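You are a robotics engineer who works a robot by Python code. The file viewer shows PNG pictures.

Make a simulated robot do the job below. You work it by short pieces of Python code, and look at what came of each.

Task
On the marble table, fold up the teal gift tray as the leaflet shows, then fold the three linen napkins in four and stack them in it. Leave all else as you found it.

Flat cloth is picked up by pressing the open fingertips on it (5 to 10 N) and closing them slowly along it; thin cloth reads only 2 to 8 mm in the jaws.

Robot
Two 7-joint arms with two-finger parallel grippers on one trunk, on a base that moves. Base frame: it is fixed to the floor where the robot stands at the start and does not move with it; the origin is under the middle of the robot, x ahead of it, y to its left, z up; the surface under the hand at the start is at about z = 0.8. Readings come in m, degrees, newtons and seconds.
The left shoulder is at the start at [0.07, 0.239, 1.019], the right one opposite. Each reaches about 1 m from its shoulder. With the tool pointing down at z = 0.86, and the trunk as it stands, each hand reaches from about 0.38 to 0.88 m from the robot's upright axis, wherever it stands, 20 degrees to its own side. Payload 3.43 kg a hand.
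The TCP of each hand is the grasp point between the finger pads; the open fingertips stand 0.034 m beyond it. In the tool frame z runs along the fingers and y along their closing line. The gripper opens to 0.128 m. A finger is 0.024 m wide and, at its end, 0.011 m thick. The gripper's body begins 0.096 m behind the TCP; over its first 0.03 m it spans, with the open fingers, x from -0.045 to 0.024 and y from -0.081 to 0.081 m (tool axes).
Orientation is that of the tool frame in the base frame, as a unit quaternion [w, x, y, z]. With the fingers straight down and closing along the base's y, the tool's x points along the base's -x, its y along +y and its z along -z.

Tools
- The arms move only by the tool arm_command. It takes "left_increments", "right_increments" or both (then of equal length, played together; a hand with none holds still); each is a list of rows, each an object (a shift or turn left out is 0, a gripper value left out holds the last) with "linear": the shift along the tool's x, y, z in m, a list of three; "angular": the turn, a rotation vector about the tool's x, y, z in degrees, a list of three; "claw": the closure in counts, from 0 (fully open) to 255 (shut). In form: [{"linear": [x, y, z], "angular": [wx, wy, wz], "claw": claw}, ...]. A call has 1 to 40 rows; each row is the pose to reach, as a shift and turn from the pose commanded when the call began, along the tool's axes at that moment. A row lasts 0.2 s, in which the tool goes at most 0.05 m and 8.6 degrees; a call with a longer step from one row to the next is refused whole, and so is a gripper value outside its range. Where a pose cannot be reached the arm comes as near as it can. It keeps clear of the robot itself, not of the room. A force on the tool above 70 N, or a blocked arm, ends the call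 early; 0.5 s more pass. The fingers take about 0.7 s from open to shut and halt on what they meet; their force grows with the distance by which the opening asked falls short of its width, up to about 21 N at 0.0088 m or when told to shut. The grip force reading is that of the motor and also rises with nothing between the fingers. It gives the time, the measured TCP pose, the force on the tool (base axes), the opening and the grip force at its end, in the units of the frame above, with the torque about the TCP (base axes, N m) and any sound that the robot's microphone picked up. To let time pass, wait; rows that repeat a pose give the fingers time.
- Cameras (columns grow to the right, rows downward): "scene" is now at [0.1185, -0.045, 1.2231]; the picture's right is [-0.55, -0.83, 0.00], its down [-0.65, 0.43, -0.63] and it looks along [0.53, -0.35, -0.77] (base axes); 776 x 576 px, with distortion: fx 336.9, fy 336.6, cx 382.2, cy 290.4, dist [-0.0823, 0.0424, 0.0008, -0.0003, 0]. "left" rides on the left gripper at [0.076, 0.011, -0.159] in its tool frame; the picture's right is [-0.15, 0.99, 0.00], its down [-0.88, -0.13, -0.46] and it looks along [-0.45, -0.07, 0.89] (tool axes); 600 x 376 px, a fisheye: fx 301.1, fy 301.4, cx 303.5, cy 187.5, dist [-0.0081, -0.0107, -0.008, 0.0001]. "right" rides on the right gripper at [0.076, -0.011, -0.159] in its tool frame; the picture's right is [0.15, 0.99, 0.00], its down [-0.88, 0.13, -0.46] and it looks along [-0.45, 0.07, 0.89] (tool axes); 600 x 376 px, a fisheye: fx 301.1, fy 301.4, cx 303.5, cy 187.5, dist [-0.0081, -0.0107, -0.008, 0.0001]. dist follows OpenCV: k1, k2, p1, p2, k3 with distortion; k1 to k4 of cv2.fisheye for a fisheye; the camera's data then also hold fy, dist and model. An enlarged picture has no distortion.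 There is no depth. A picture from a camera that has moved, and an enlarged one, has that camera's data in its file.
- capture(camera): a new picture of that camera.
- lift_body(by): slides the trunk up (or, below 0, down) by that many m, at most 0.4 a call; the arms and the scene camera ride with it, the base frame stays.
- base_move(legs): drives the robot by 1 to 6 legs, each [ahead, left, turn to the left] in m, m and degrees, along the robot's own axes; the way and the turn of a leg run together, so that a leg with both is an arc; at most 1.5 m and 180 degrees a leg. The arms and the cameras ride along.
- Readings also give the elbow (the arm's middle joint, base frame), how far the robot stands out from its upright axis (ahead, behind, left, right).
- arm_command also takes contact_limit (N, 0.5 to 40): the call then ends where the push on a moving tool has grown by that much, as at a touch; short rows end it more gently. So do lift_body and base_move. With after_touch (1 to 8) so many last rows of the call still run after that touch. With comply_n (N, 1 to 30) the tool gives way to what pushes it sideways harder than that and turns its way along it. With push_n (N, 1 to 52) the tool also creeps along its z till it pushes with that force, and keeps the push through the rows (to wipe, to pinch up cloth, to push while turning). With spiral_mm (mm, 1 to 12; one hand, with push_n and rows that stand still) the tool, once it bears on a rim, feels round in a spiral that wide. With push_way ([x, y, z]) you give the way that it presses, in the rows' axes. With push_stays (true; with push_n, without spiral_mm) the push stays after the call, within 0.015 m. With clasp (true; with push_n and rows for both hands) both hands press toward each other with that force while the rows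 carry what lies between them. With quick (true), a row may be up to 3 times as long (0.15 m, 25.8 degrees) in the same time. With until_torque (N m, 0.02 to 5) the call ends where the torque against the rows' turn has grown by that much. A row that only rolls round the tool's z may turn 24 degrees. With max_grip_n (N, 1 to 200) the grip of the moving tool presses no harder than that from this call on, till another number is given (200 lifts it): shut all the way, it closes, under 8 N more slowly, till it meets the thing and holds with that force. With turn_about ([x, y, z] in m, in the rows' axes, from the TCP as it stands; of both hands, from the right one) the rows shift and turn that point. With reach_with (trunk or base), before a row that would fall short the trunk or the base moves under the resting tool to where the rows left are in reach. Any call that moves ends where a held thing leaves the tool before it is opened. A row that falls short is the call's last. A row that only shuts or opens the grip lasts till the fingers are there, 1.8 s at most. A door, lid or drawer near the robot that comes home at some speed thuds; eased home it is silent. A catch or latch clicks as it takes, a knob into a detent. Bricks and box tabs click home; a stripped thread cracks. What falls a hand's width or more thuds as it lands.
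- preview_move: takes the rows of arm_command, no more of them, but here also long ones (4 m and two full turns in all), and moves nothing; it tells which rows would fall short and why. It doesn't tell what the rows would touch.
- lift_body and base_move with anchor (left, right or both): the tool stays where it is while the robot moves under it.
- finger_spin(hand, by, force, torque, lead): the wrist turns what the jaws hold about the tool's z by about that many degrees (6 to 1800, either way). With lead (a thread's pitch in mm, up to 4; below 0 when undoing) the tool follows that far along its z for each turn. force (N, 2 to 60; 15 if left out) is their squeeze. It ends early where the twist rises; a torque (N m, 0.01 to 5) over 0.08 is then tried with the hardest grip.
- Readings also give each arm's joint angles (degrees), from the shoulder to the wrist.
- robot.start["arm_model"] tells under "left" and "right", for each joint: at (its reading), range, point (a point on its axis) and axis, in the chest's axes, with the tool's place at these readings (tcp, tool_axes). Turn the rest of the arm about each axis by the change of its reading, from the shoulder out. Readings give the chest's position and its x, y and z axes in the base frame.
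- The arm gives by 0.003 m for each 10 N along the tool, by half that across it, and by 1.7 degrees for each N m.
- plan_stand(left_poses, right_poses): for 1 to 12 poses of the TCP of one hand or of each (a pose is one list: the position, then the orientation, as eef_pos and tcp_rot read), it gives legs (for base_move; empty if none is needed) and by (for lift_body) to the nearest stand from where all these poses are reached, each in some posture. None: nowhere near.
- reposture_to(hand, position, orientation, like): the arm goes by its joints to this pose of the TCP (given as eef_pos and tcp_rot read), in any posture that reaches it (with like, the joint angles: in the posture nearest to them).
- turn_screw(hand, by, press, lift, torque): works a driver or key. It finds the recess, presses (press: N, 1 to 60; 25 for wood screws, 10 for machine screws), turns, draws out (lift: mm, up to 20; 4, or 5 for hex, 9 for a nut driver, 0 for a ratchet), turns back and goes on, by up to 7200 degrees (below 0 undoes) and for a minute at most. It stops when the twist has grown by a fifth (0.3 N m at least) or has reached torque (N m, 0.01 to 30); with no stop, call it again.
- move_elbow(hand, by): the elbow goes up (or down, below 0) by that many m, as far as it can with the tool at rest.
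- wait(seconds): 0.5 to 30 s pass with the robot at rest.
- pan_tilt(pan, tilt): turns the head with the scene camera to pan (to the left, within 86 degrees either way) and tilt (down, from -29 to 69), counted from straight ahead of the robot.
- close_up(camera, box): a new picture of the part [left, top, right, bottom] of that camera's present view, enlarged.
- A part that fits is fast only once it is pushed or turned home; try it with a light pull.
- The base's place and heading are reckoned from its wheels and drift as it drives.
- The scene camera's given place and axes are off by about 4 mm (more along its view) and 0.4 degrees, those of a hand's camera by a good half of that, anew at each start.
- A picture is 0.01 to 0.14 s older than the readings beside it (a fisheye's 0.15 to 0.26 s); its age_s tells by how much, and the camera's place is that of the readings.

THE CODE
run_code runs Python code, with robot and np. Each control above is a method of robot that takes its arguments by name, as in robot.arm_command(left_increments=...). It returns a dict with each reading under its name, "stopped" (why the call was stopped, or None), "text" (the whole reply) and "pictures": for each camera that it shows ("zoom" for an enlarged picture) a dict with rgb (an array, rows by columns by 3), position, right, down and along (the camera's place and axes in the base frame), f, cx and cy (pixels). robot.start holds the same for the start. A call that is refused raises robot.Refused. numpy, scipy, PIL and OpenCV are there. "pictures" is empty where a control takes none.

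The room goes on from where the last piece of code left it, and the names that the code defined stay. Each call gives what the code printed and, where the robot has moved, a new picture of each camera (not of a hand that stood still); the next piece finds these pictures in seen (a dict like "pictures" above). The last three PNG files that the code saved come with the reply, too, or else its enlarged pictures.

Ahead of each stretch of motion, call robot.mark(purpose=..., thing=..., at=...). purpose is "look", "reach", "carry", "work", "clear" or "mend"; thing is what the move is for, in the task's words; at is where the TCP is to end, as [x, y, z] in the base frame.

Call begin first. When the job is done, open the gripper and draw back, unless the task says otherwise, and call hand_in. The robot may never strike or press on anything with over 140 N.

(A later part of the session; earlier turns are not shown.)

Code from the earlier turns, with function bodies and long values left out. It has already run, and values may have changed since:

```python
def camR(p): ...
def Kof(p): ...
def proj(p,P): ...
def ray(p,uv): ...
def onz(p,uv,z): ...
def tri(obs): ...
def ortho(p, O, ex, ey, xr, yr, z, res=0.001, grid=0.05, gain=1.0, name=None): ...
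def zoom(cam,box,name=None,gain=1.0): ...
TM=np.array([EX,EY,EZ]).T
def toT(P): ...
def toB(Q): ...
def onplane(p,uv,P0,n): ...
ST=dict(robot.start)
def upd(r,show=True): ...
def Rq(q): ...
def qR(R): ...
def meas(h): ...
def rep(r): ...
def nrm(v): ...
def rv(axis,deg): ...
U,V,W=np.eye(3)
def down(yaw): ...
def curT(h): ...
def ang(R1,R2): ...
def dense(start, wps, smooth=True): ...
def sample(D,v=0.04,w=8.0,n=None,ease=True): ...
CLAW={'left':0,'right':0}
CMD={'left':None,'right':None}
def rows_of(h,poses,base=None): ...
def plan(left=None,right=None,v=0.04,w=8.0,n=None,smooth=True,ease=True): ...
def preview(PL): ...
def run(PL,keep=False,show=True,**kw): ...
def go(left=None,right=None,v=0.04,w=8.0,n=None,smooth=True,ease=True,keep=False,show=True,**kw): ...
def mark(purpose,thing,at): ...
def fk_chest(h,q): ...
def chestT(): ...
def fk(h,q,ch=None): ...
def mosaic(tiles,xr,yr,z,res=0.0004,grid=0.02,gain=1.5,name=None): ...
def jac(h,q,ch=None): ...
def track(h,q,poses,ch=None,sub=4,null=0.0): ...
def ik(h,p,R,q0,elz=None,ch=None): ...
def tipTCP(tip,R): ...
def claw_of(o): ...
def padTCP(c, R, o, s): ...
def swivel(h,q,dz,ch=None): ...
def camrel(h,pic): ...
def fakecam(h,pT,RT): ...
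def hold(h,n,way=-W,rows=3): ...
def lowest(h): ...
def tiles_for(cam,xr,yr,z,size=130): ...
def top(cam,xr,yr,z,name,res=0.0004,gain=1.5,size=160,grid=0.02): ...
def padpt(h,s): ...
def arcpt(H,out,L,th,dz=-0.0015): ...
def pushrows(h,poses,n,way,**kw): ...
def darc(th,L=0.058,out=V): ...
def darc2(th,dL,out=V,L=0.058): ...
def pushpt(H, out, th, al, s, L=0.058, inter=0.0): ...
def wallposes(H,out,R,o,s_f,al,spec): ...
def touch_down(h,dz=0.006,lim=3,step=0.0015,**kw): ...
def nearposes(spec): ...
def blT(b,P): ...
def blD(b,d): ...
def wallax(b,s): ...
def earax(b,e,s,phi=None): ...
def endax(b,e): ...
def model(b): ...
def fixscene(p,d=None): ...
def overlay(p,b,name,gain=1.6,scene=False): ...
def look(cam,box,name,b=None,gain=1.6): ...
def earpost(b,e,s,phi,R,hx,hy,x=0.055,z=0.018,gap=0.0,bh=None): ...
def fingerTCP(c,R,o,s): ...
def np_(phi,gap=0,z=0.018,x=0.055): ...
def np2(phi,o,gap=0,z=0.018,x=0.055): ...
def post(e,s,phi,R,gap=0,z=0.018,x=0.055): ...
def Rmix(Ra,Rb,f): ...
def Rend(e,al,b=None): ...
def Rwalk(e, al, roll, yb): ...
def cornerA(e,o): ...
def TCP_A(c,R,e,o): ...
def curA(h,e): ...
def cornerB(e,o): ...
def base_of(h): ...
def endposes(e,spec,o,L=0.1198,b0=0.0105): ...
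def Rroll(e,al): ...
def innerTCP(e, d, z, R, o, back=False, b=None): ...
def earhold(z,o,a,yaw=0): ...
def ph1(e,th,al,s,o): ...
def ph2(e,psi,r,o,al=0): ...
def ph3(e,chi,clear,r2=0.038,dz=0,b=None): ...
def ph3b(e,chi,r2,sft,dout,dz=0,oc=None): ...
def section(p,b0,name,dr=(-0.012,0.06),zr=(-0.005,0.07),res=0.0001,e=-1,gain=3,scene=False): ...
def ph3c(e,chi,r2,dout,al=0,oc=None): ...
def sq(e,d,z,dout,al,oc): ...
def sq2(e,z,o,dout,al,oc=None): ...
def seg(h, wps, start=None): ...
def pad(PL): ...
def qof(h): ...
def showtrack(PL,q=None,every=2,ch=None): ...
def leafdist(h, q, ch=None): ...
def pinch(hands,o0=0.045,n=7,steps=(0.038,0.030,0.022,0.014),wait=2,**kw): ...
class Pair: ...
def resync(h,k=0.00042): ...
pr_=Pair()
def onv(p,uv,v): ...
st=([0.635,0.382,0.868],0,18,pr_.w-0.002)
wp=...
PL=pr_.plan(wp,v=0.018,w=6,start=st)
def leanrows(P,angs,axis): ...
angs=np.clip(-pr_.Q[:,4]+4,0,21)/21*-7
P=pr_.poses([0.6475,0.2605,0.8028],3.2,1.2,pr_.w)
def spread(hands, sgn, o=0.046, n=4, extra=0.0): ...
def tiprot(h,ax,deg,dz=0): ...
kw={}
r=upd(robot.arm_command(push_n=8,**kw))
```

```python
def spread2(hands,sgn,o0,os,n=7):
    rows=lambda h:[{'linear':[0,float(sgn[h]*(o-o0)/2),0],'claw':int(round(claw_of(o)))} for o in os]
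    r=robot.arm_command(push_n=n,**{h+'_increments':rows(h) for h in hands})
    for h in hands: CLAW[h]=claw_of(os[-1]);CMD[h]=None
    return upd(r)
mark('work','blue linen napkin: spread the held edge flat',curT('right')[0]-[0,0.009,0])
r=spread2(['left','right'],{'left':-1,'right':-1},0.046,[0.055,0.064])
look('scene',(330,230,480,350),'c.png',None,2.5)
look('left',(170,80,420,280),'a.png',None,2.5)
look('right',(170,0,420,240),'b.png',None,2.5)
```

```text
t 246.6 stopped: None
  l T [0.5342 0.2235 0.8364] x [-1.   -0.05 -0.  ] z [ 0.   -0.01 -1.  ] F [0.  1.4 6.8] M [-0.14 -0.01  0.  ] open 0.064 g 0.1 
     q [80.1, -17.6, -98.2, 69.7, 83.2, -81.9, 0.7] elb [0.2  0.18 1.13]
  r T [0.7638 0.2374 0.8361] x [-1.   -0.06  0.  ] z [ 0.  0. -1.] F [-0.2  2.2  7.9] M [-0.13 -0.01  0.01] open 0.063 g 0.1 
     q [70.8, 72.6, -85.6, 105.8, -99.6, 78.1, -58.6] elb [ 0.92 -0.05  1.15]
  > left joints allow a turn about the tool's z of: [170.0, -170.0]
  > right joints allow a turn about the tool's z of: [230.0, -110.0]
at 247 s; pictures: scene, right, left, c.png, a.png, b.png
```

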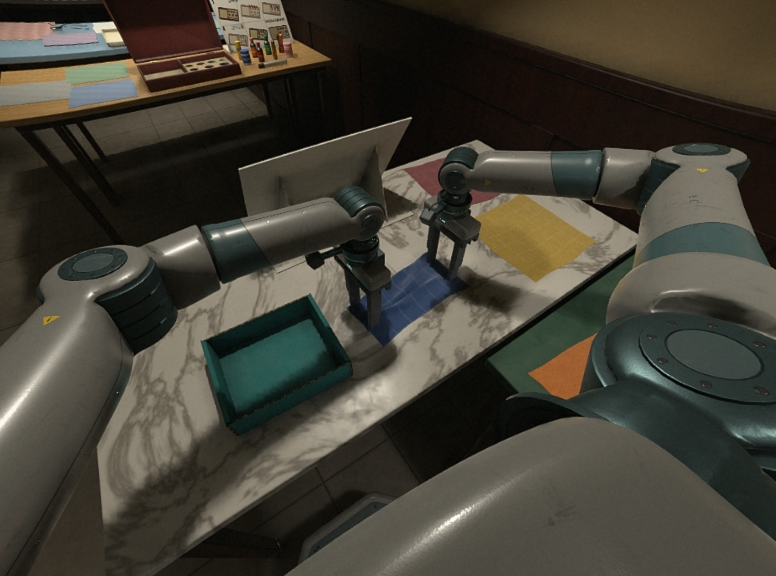

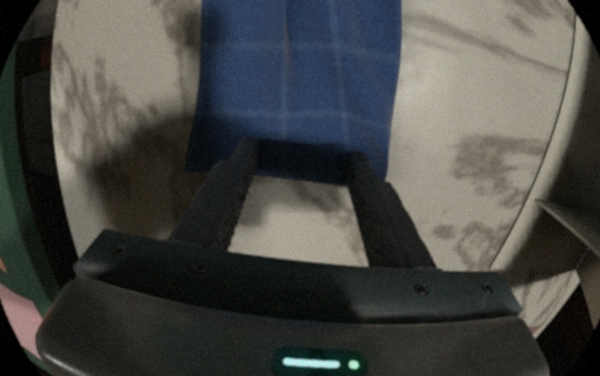

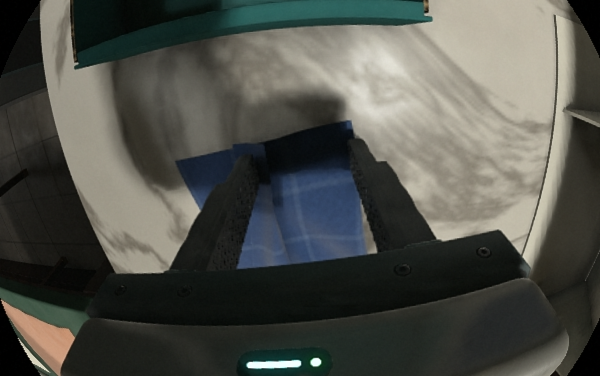

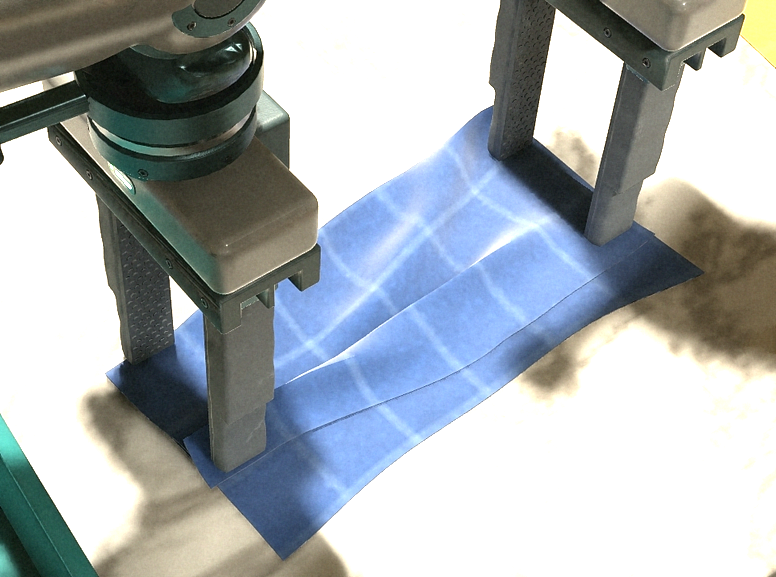

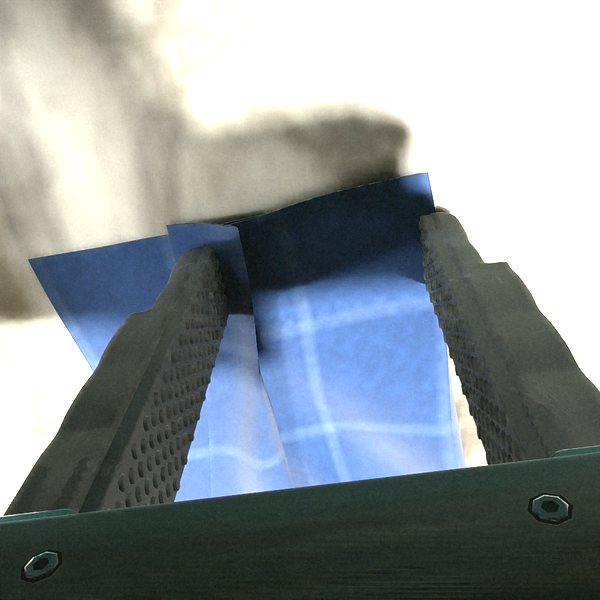

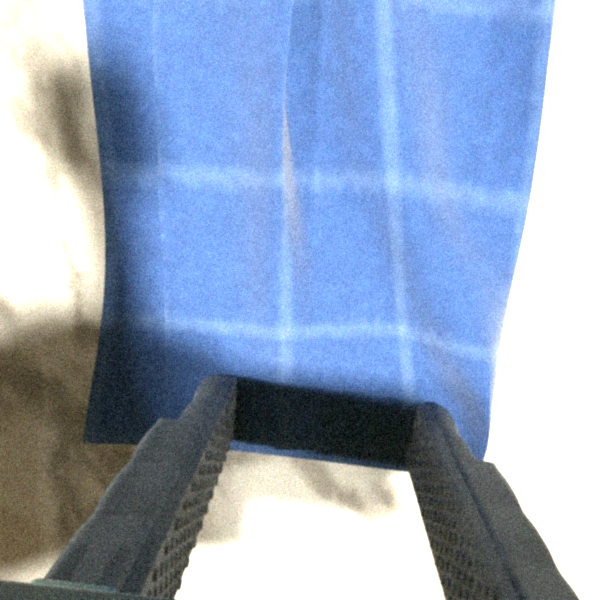

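```python
PL={}
for h in('left','right'):
    p,R=curT(h);resync(h)
    PL[h]=seg(h,[(p+[0,0,0.008],R,None,1),(p+[0,0,0.032],R,None,2)])
mark('clear','blue linen napkin',PL['right'][-1][0])
r=run(PL)
top('scene',(0.45,0.85),(0.08,0.36),0.7965,'a.png',res=0.0005,gain=1.6,grid=0.02)
look('scene',(330,230,480,350),'c.png',None,2.5)
look('left',(170,60,420,280),'b.png',None,2.5)
```

```text
t 247.8 stopped: None
  l T [0.5345 0.2226 0.8686] x [-1.   -0.05  0.  ] z [-0.   -0.01 -1.  ] F [-0.5 -0.2 -0.9] M [ 0.05 -0.08 -0.02] open 0.064 g 0.0 
     q [82.5, -17.1, -95.8, 71.9, 84.5, -84.3, 1.9] elb [0.2  0.18 1.14]
  r T [0.765  0.2364 0.8684] x [-1.   -0.06  0.  ] z [-0. -0. -1.] F [-1.   0.   0.2] M [-0.02 -0.17  0.  ] open 0.064 g 0.1 
     q [73.2, 73.6, -83.6, 107.3, -97.5, 82.1, -58.6] elb [ 0.92 -0.06  1.16]
  > left joints allow a turn about the tool's z of: [170.0, -170.0]
  > right joints allow a turn about the tool's z of: [230.0, -110.0]
at 248 s; pictures: scene, right, left, a.png, c.png, b.png
```

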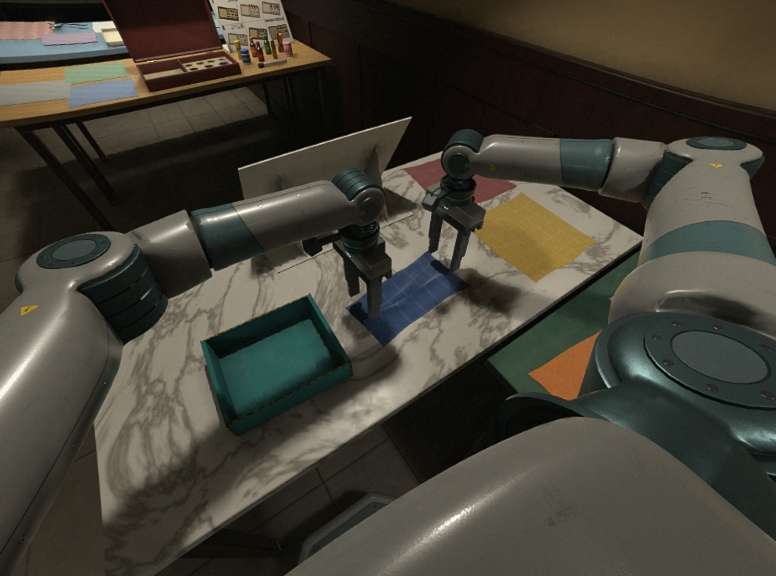

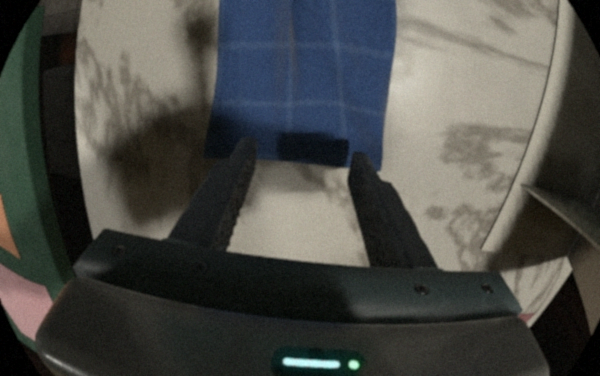

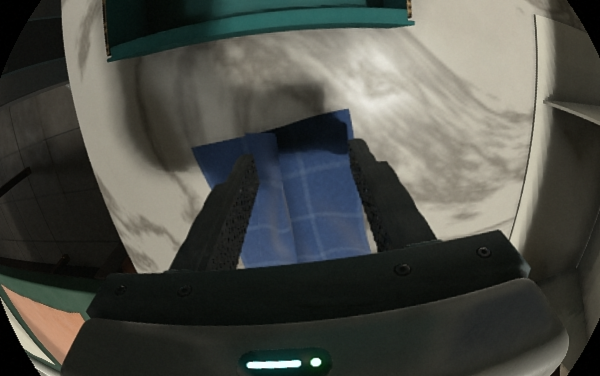

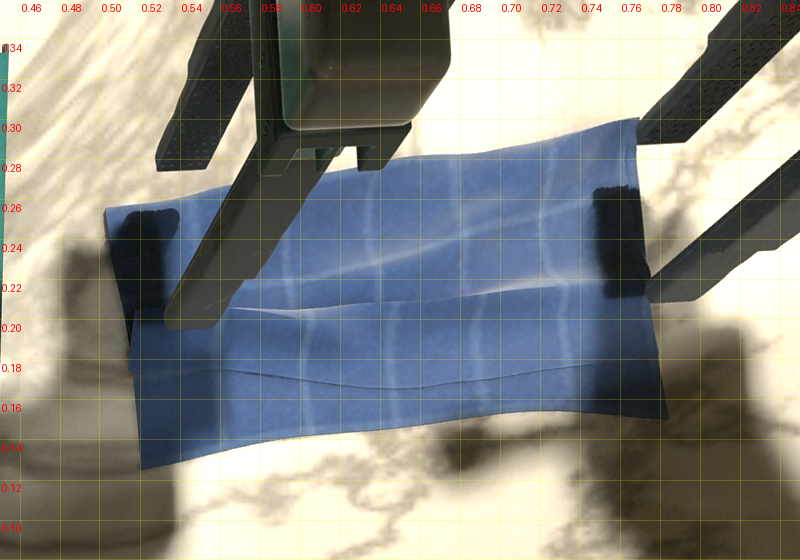

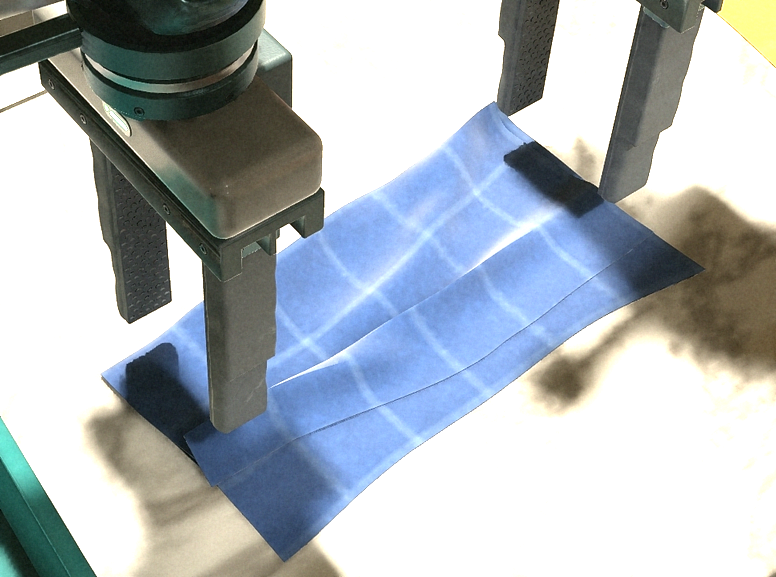

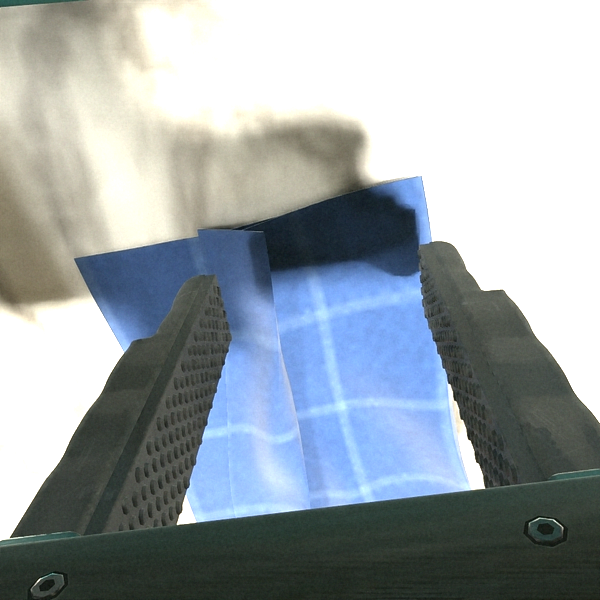

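```python
top('left',(0.49,0.61),(0.10,0.22),0.801,'a.png',res=0.0002,gain=2.0,grid=0.01)
top('right',(0.69,0.81),(0.12,0.24),0.801,'b.png',res=0.0002,gain=2.5,grid=0.01)
```

```text
at 248 s; pictures: a.png, b.png
```

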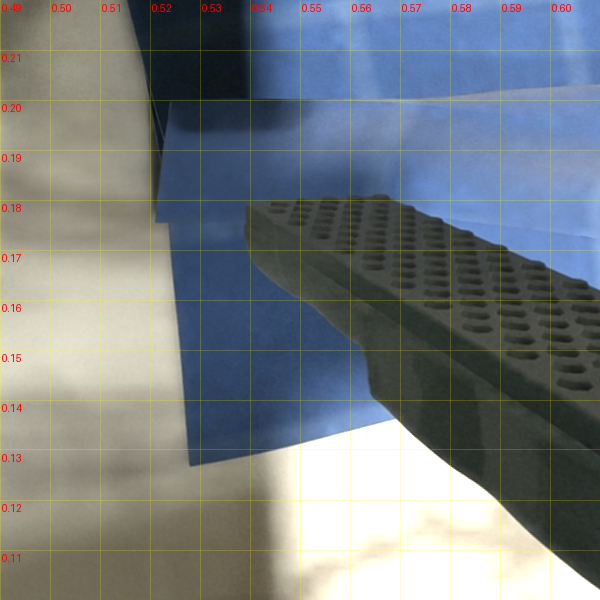

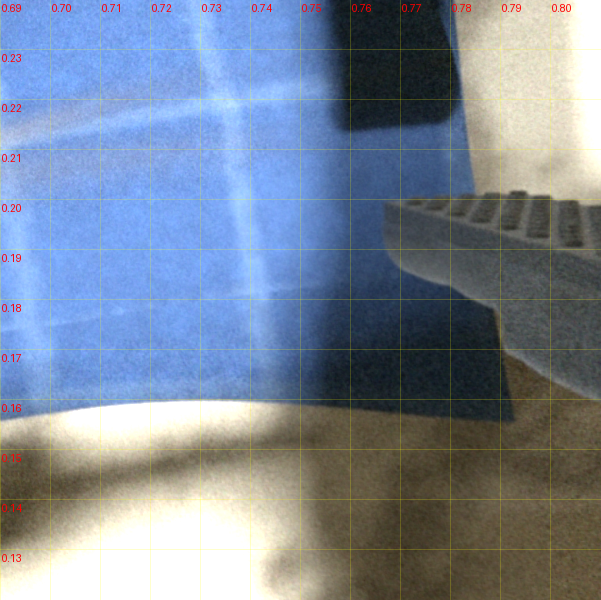

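```python
gL=np.array([0.5495,0.1393]);gR=np.array([0.768,0.1635]);RL=down(280);RR=down(267)
CMD['left']=CMD['right']=None
oP=0.027
def approach(h,g,R,o,z=0.8385,zmid=0.862,n=None,v=0.035,w=8.3):
    p,R0=base_of(h)
    return dense((p,R0,CLAW[h]),[(np.r_[p[:2]+(g-p[:2])*0.85,zmid],Rmix(R0,R,0.85),claw_of(o)),(np.r_[g,z],R)])
D={'left':approach('left',gL,RL,oP),'right':approach('right',gR,RR,oP)}
N=max(sample(d,0.035,8.3,'count') for d in D.values())
PL={h:sample(d,0.035,8.3,N) for h,d in D.items()}
r=preview(PL)
ext={h:PL[h]+[(PL[h][-1][0]+k*0.0125*(-PL[h][-1][1][:,1]),PL[h][-1][1],255)] for h,k in(('left',1),('right',-1))}
r2=preview(ext);showtrack(PL,every=20)
```

```text
13 rows: every row is in reach
14 rows: every row is in reach
l 0 [0.535 0.218 0.869] [ 82. -17. -96.  72.  84. -84.   7.] 0.0 elb [0.2  0.18 1.14]
l 12 [0.55  0.139 0.838] [ 76. -19. -96.  81.  77. -87. 110.] 0.0 elb [0.21 0.17 1.1 ]
r 0 [0.765 0.233 0.868] [ 73.  74. -84. 107. -97.  82. -63.] 0.0 elb [ 0.93 -0.06  1.16]
r 12 [0.768 0.163 0.838] [  70.   81.  -88.  117. -101.   75. -139.] 0.0 elb [ 0.94 -0.11  1.17]
at 248 s; pictures: scene
```

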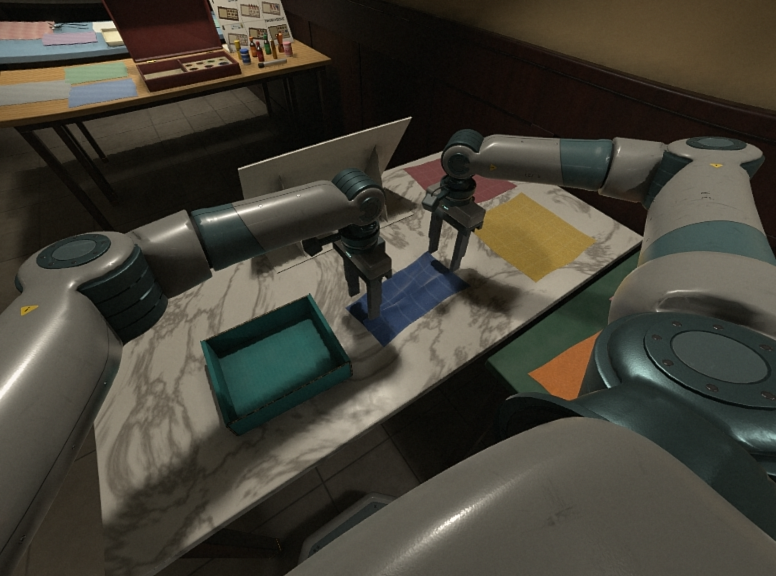

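```python
mark('mend','blue linen napkin: take the lower layer by its corners to refold it',np.r_[gR,0.8355])
r=run(PL,show=False)
def pinch2(sg,o0,steps,n=6,wait=2):
    # sg[h]: side (along the tool's y) of the finger that stays put; 0 = both fingers move
    kw={}
    for h,k in sg.items():
        rows=[{} for _ in range(wait)]+[{'linear':[0,float(k*(o0-o)/2),0],'claw':int(round(claw_of(o)))} for o in steps]
        rows+=[{'linear':[0,float(k*(o0-0.002)/2),0],'claw':255}]*2
        kw[h+'_increments']=rows
    r=robot.arm_command(push_n=n,**kw)
    for h in sg: CLAW[h]=255;CMD[h]=None
    return upd(r)
rep(r)
r=pinch2({'left':-1,'right':1},oP,(0.020,0.013))
look('scene',(340,230,490,360),'c.png',None,2.5)
look('left',(220,90,400,260),'a.png',None,2.5)
look('right',(220,90,400,260),'b.png',None,3)
```

```text
t 251.2 stopped: None
  l T [0.55   0.1394 0.838 ] x [ 0.17 -0.99 -0.  ] z [-0.  0. -1.] F [-0.2 -0.3  0.5] M [ 0.06 -0.03  0.01] open 0.0262 g 0.0 
     q [76.9, -19.1, -96.4, 81.7, 77.6, -86.2, 111.0] elb [0.21 0.17 1.11]
  r T [0.7677 0.1636 0.8388] x [-0.05 -1.    0.  ] z [-0. -0. -1.] F [-0.3  0.2  0.2] M [-0.05 -0.06  0.  ] open 0.0262 g 0.0 
     q [67.5, 81.2, -85.1, 117.6, -101.3, 76.4, -138.8] elb [ 0.94 -0.11  1.16]
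  > left joints allow a turn about the tool's z of: [280.0, -60.0]
  > right joints allow a turn about the tool's z of: [310.0, -30.0]
t 252.9 stopped: None
  l T [0.5617 0.1413 0.8353] x [ 0.18 -0.98 -0.  ] z [-0.  0. -1.] F [-2.3 -0.8  5.2] M [ 0.1  -0.16  0.01] open 0.0 g 16.9 
     q [76.4, -20.9, -96.4, 78.2, 77.6, -86.2, 109.9] elb [0.22 0.16 1.1 ]
  r T [0.7551 0.1648 0.8354] x [-0.05 -1.   -0.  ] z [ 0.  0. -1.] F [ 0.9 -0.6  5.7] M [ 0.05 -0.09 -0.03] open 0.0 g 16.7 
     q [67.0, 80.0, -85.1, 118.5, -102.5, 76.4, -136.5] elb [ 0.94 -0.11  1.16]
  > left joints allow a turn about the tool's z of: [280.0, -60.0]
  > right joints allow a turn about the tool's z of: [310.0, -30.0]
at 253 s; pictures: scene, right, left, c.png, a.png, b.png
```

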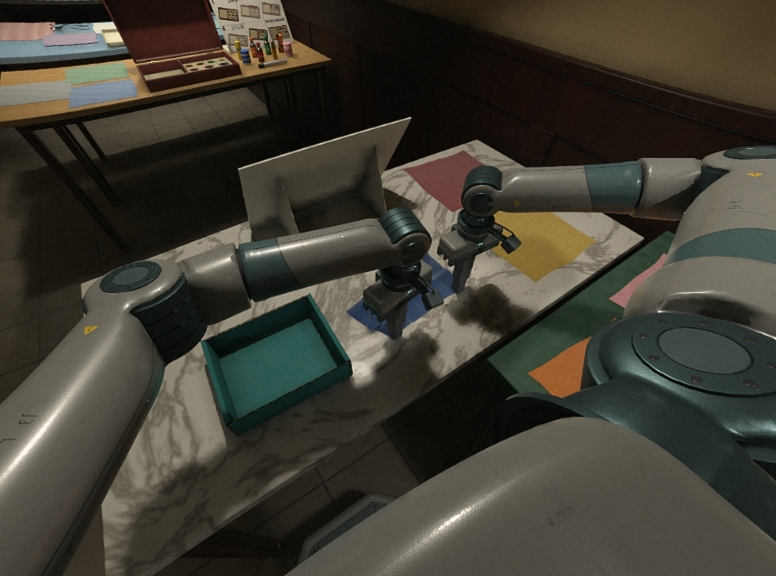

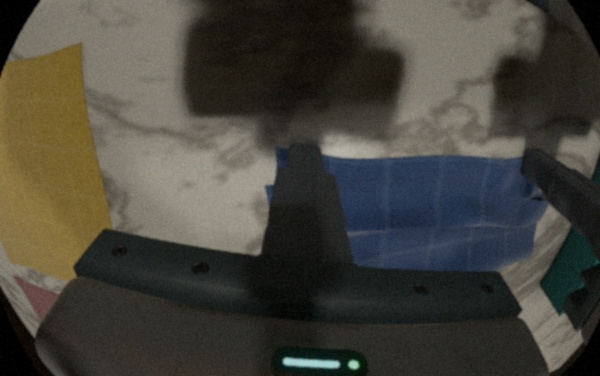

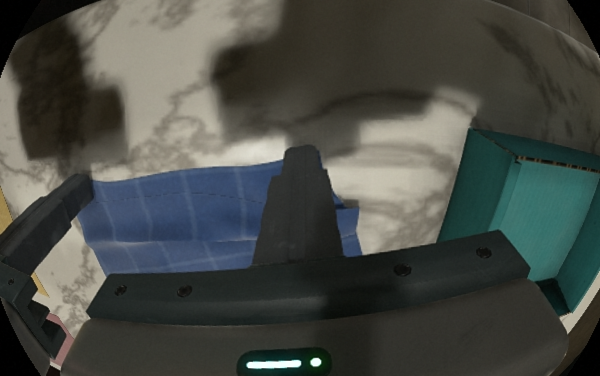

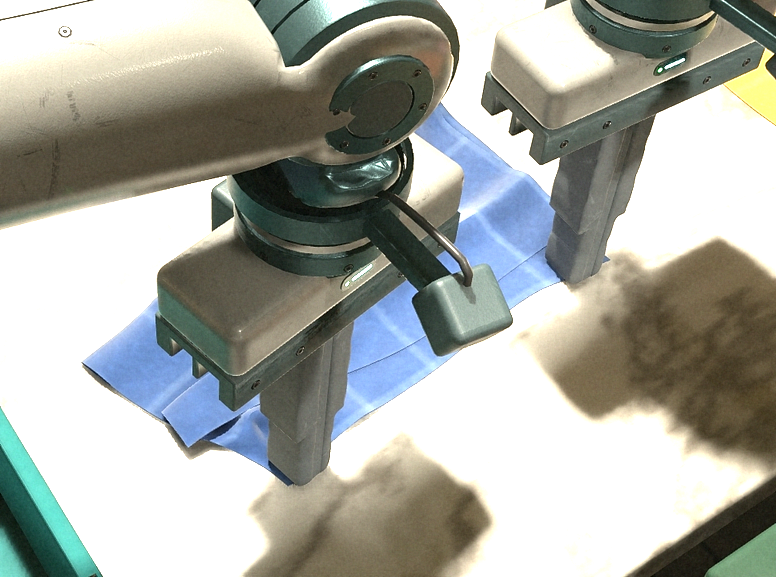

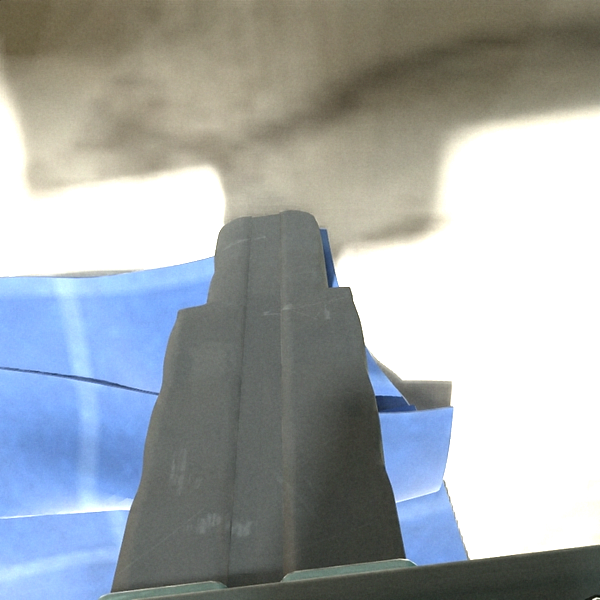

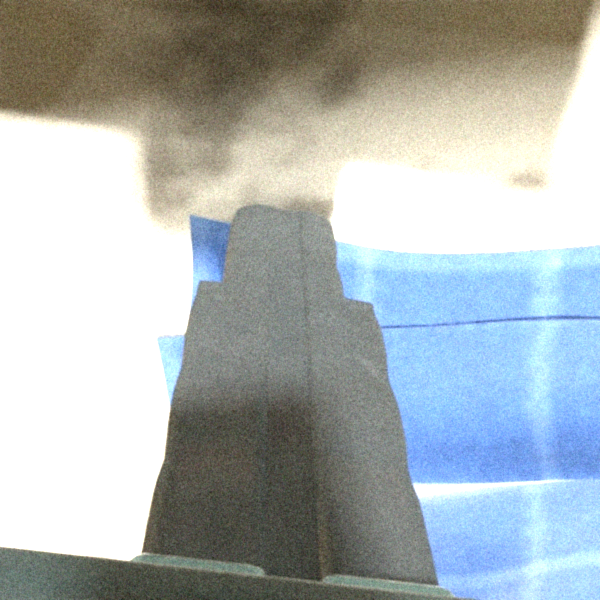

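```python
PL={}
for h,k in(('left',1),('right',-1)):
    p,R=curT(h);resync(h)
    PL[h]=seg(h,[(p+[0,0,0.006],R,None,1),(p+[-0.002,0.002,0.025],R,None,2)])
mark('mend','blue linen napkin: lift by the corners',PL['right'][-1][0])
r=run(PL,keep=True)
look('scene',(340,230,490,360),'c.png',None,2.5)
look('left',(220,90,400,260),'a.png',None,2.5)
look('right',(220,90,400,260),'b.png',None,3)
```

```text
t 254.1 stopped: None
  l T [0.5598 0.1436 0.8603] x [ 0.18 -0.98 -0.  ] z [-0.  0. -1.] F [-0.5 -0.3 -0.4] M [ 0.06 -0.08 -0.02] open 0.0 g 16.5 
     q [78.2, -20.4, -94.2, 79.8, 78.9, -88.1, 110.3] elb [0.22 0.17 1.12]
  r T [0.7532 0.1662 0.8607] x [-0.05 -1.    0.  ] z [-0. -0. -1.] F [-0.8  0.6 -0.4] M [-0.11 -0.13  0.  ] open 0.0 g 16.2 
     q [68.9, 80.6, -83.1, 119.8, -100.1, 79.7, -136.5] elb [ 0.94 -0.11  1.17]
  > left joints allow a turn about the tool's z of: [280.0, -60.0]
  > right joints allow a turn about the tool's z of: [310.0, -30.0]
at 254 s; pictures: scene, right, left, c.png, a.png, b.png
```

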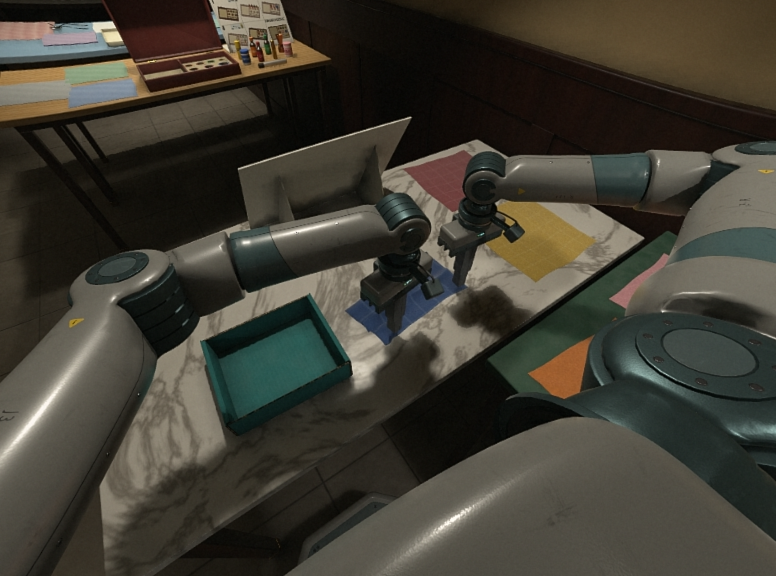

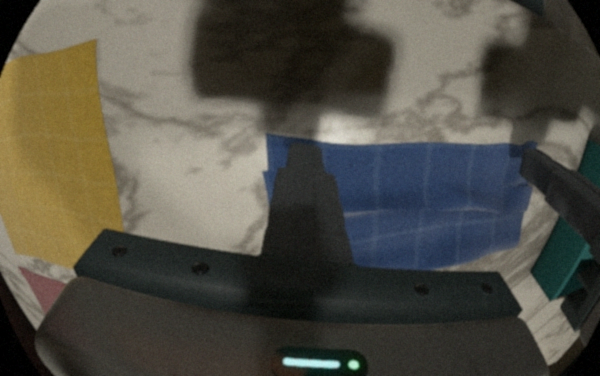

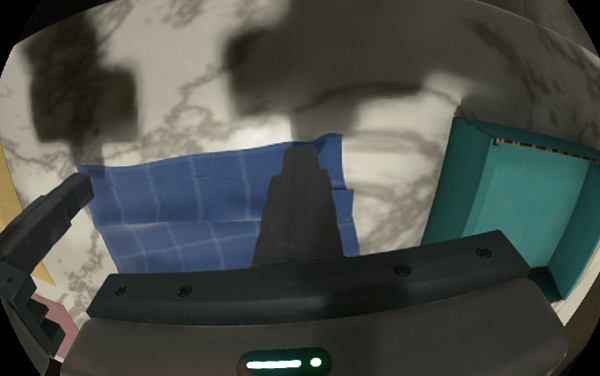

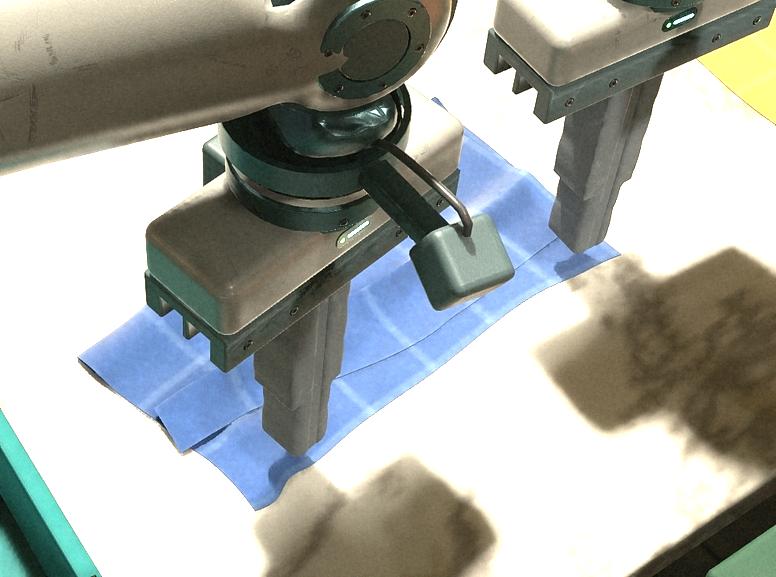

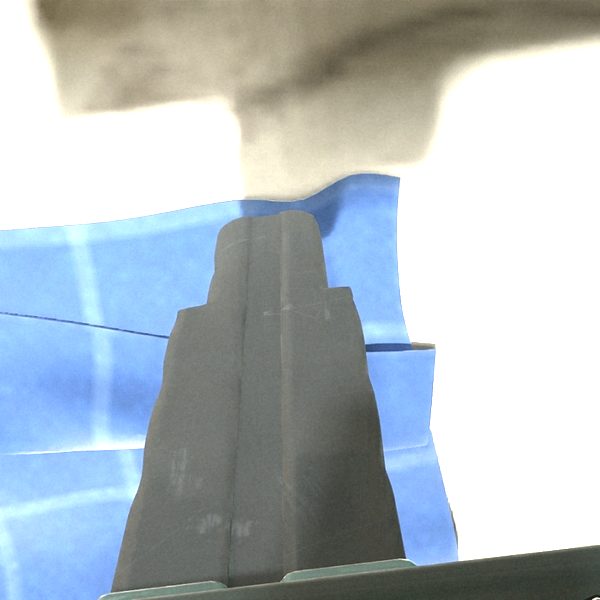

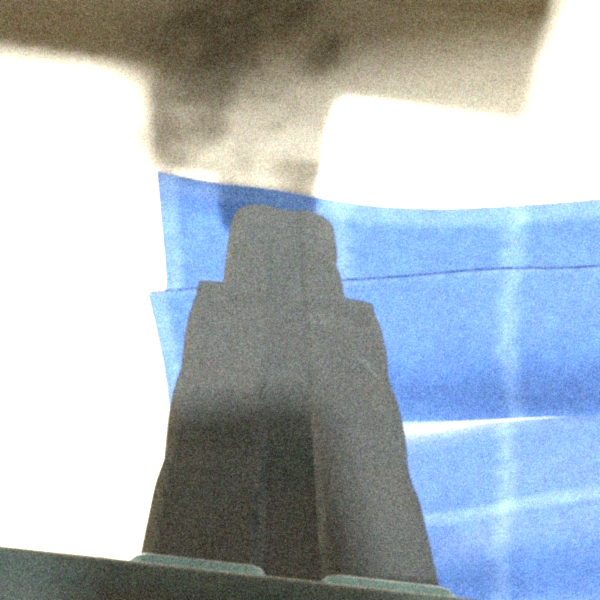

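```python
mark('reach','linen napkins: stand so that both hands reach them',curT('right')[0])
r=upd(robot.base_move(legs=[[0.097,-0.059,-25]],anchor='both'))
CMD['left']=CMD['right']=None
c,C=chestT();print(c,np.degrees(np.arctan2(C[0,0],C[1,0])),ST['robot x, y, heading'])
r=upd(robot.pan_tilt(pan=-14,tilt=54),False)
top('scene',(0.45,0.85),(0.08,0.36),0.7965,'a.png',res=0.0005,gain=1.6,grid=0.02)
top('right',(0.45,0.85),(0.08,0.36),0.802,'b.png',res=0.0005,gain=1.6,grid=0.02)
top('left',(0.45,0.85),(0.08,0.36),0.802,'c.png',res=0.0005,gain=1.6,grid=0.02)
```

```text
t 258.2 stopped: None
  l T [0.5575 0.1413 0.861 ] x [ 0.18 -0.98  0.  ] z [-0. -0. -1.] F [-0.5  0.1  0.1] M [-0.03 -0.09 -0.01] open 0.0 g 16.4 
     q [77.0, 10.9, -94.3, 122.1, 75.5, -91.1, 145.7] elb [0.3  0.36 1.1 ]
  r T [0.7513 0.1643 0.861 ] x [-0.05 -1.    0.  ] z [ 0.01 -0.   -1.  ] F [ 0.  -0.1  0.2] M [ 0.03  0.01 -0.01] open 0.0 g 16.3 
     q [72.4, 45.4, -84.5, 122.3, -104.5, 90.8, -125.0] elb [ 0.99 -0.07  1.1 ]
[ 0.3654 -0.2003  1.1985] 24.073069362272456 [0.0457, -0.1002, -47.6]
at 259 s; pictures: scene, a.png, b.png, c.png
```

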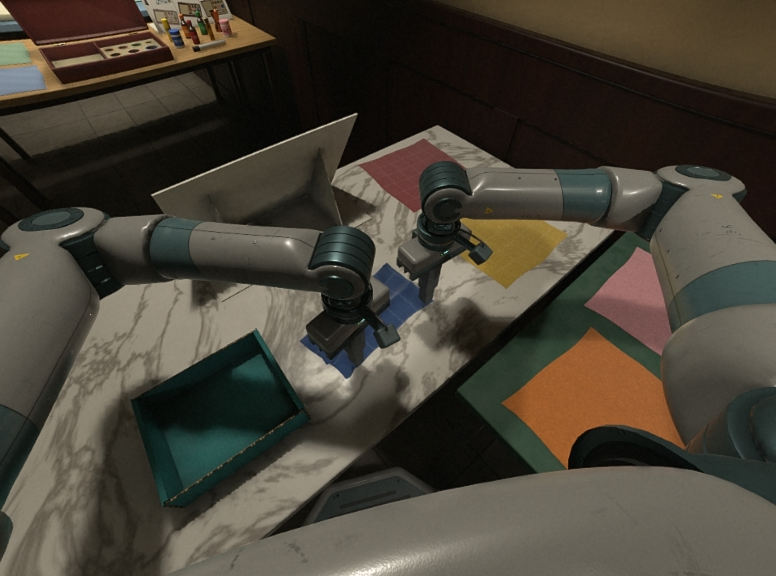

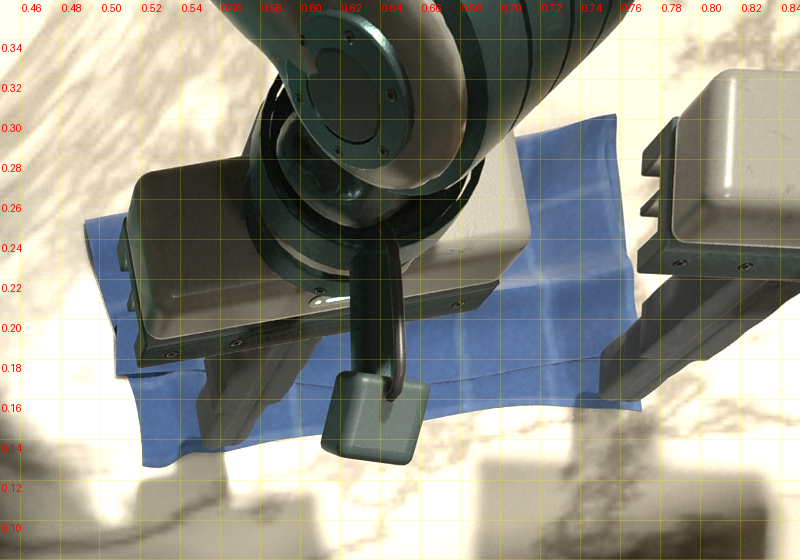

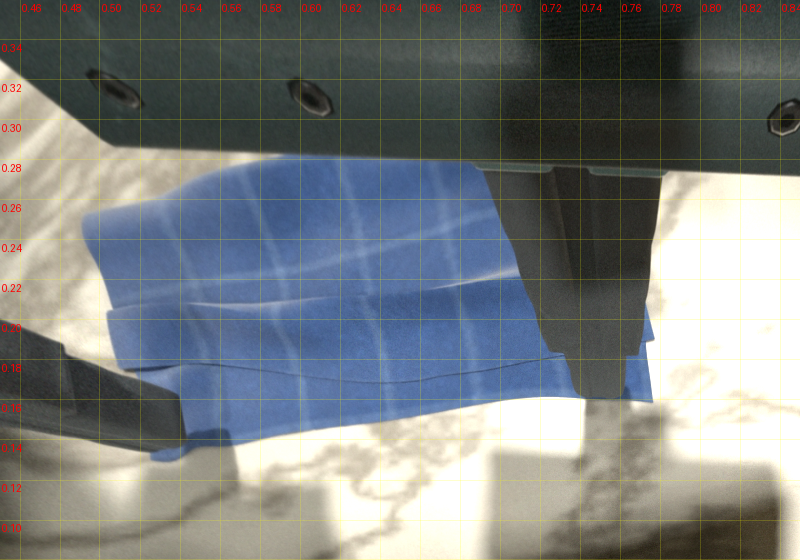

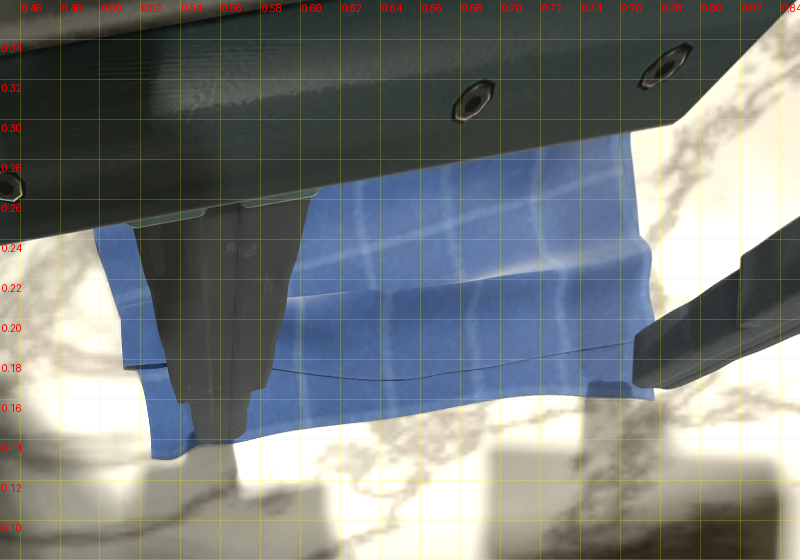

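```python
def Rtilt(yaw,t):   # tool down; its +y finger lower by t degrees
    R=down(yaw);R2=R@rv(np.array([1.,0,0]),t);return R2
print(Rtilt(188,1.0)[:,1])
RL=Rtilt(187,0.9);oS=0.036
gL=np.array([0.566,0.2035])
CMD['left']=CMD['right']=None
D=approach('left',gL,RL,oS,z=0.8395,zmid=0.862)
PL={'left':sample(D,0.035,8.3)}
pr,Rr=curT('right');PL['right']=sample(dense((pr,Rr,255),[(pr+[0.025,-0.005,0.004],Rr)]),0.035,8,len(PL['left']))
r=preview(PL);T=track('left',qof('left'),PL['left']);print(T[-1][0].round(0),T[-1][2].round(2),[leafdist('left',t[0]) for t in T[::4]])
def cop(h,n=4,zero=None):
    Fs=[];Ms=[]
    for i in range(n):
        r=upd(robot.arm_command(**{h+'_increments':[{}]}),False) if i else ST
        Fs.append(np.array(r[h+'_contact_force']));Ms.append(np.array(r[h+'_torque']))
    F=np.mean(Fs,0)@TM;M=np.mean(Ms,0)@TM
    return F,M
if 'every row' in r['text']:
    mark('mend','blue linen napkin: smooth the pleat out to the edge',np.r_[gL,0.8365])
    r=run(PL)
    M0=np.array(ST['left_torque'])@TM;F0=np.array(ST['left_contact_force'])@TM
    r=upd(robot.arm_command(left_increments=[{}]*3,push_n=12))
    look('left',(180,80,420,280),'a.png',None,2.5)
    look('scene',(290,260,440,390),'c.png',None,2.5)
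```

```text
[-0.1392  0.9901 -0.0175]
13 rows: every row is in reach
[  82.   14. -101.  113.   78.  -80.   42.] [0.28 0.37 1.14] [(0.103, 0.253), (0.107, 0.228), (0.109, 0.199), (0.104, 0.197)]
t 263.1 stopped: None
  l T [0.5659 0.2032 0.8398] x [-0.99 -0.12  0.  ] z [ 0.   -0.01 -1.  ] F [-0.9  0.6 -0.5] M [-0.12 -0.16  0.  ] open 0.036 g 0.1 
     q [82.2, 14.4, -101.0, 114.2, 78.1, -80.9, 42.4] elb [0.27 0.37 1.14]
  r T [0.7763 0.1594 0.8644] x [-0.05 -1.   -0.  ] z [ 0.  0. -1.] F [-0.1 -0.1  0. ] M [ 0.02 -0.   -0.01] open 0.0 g 16.4 
     q [72.7, 48.6, -83.9, 121.8, -103.7, 90.3, -128.6] elb [ 1.   -0.09  1.11]
  > left joints allow a turn about the tool's z of: [210.0, -140.0]
  > right joints allow a turn about the tool's z of: [310.0, -40.0]
t 264.0 stopped: None
  l T [0.5659 0.2036 0.8357] x [-0.99 -0.12  0.  ] z [ 0.   -0.01 -1.  ] F [-2.6  0.7 15.2] M [ 0.2  -0.    0.01] open 0.036 g 0.1 
     q [81.8, 14.2, -101.3, 113.8, 77.4, -80.9, 42.4] elb [0.28 0.37 1.13]
  r T [0.7756 0.1589 0.865 ] x [-0.05 -1.    0.  ] z [ 0.01 -0.   -1.  ] F [-0.3  0.1 -0.4] M [-0.02 -0.03  0.  ] open 0.0 g 16.3 
     q [72.7, 48.5, -83.9, 121.7, -103.7, 90.2, -128.7] elb [ 1.   -0.09  1.11]
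  > left joints allow a turn about the tool's z of: [210.0, -140.0]
at 264 s; pictures: scene, right, left, a.png, c.png
```

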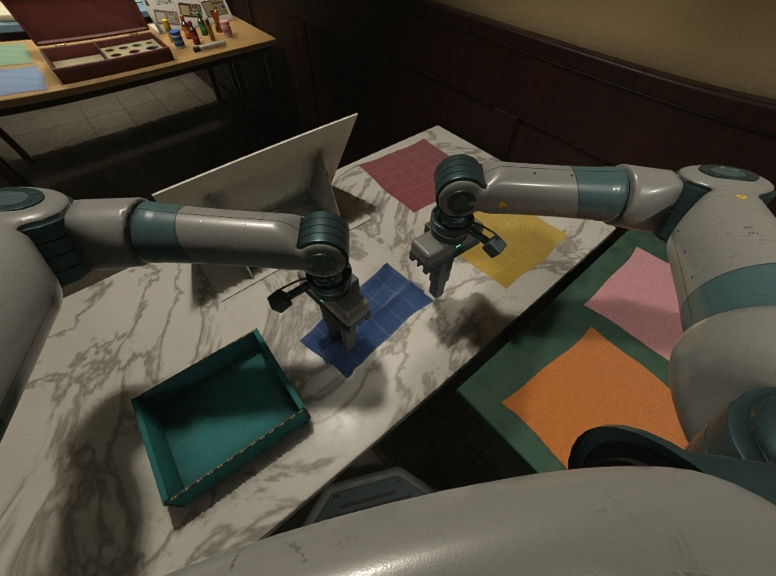

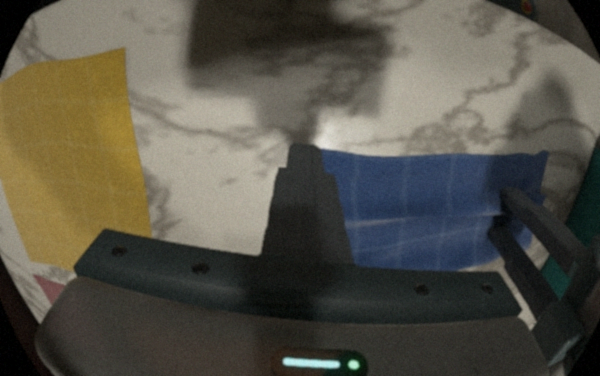

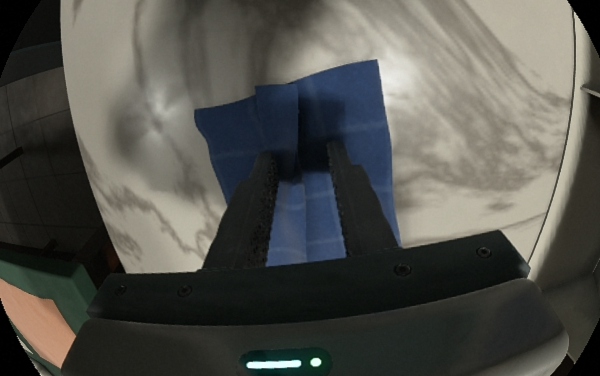

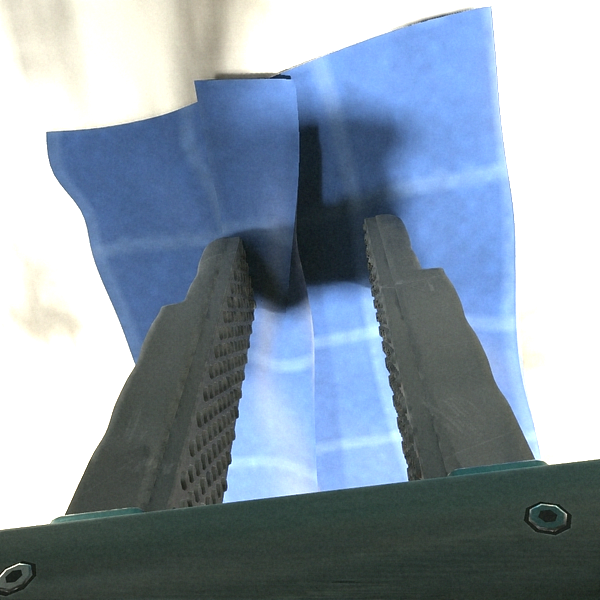

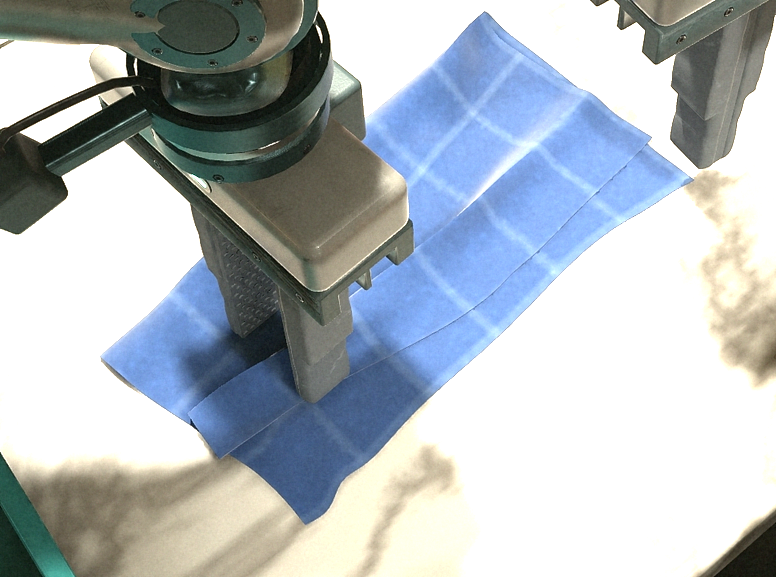

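```python
r=spread2(['left'],{'left':-1},0.036,[0.043,0.051,0.059,0.067,0.073],n=13)
look('left',(160,60,420,280),'a.png',None,2.5)
look('scene',(290,260,440,390),'c.png',None,2.5)
top('right',(0.45,0.85),(0.08,0.36),0.802,'b.png',res=0.0005,gain=1.6,grid=0.02)
```

```text
t 265.6 stopped: None
  l T [0.5687 0.1871 0.8357] x [-0.99 -0.12 -0.  ] z [ 0.   -0.01 -1.  ] F [-0.3  2.1 11.7] M [0.46 0.08 0.  ] open 0.0728 g 0.1 
     q [81.5, 12.8, -101.3, 115.3, 76.7, -81.5, 45.3] elb [0.29 0.37 1.13]
  r T [0.7761 0.1593 0.8645] x [-0.05 -1.   -0.  ] z [ 0.  0. -1.] F [-0.4  0.2 -0.5] M [-0.03 -0.07 -0.01] open 0.0 g 16.5 
     q [72.7, 48.5, -83.9, 121.7, -103.7, 90.3, -128.7] elb [ 1.   -0.09  1.11]
  > left joints allow a turn about the tool's z of: [220.0, -140.0]
at 266 s; pictures: scene, left, a.png, c.png, b.png
```

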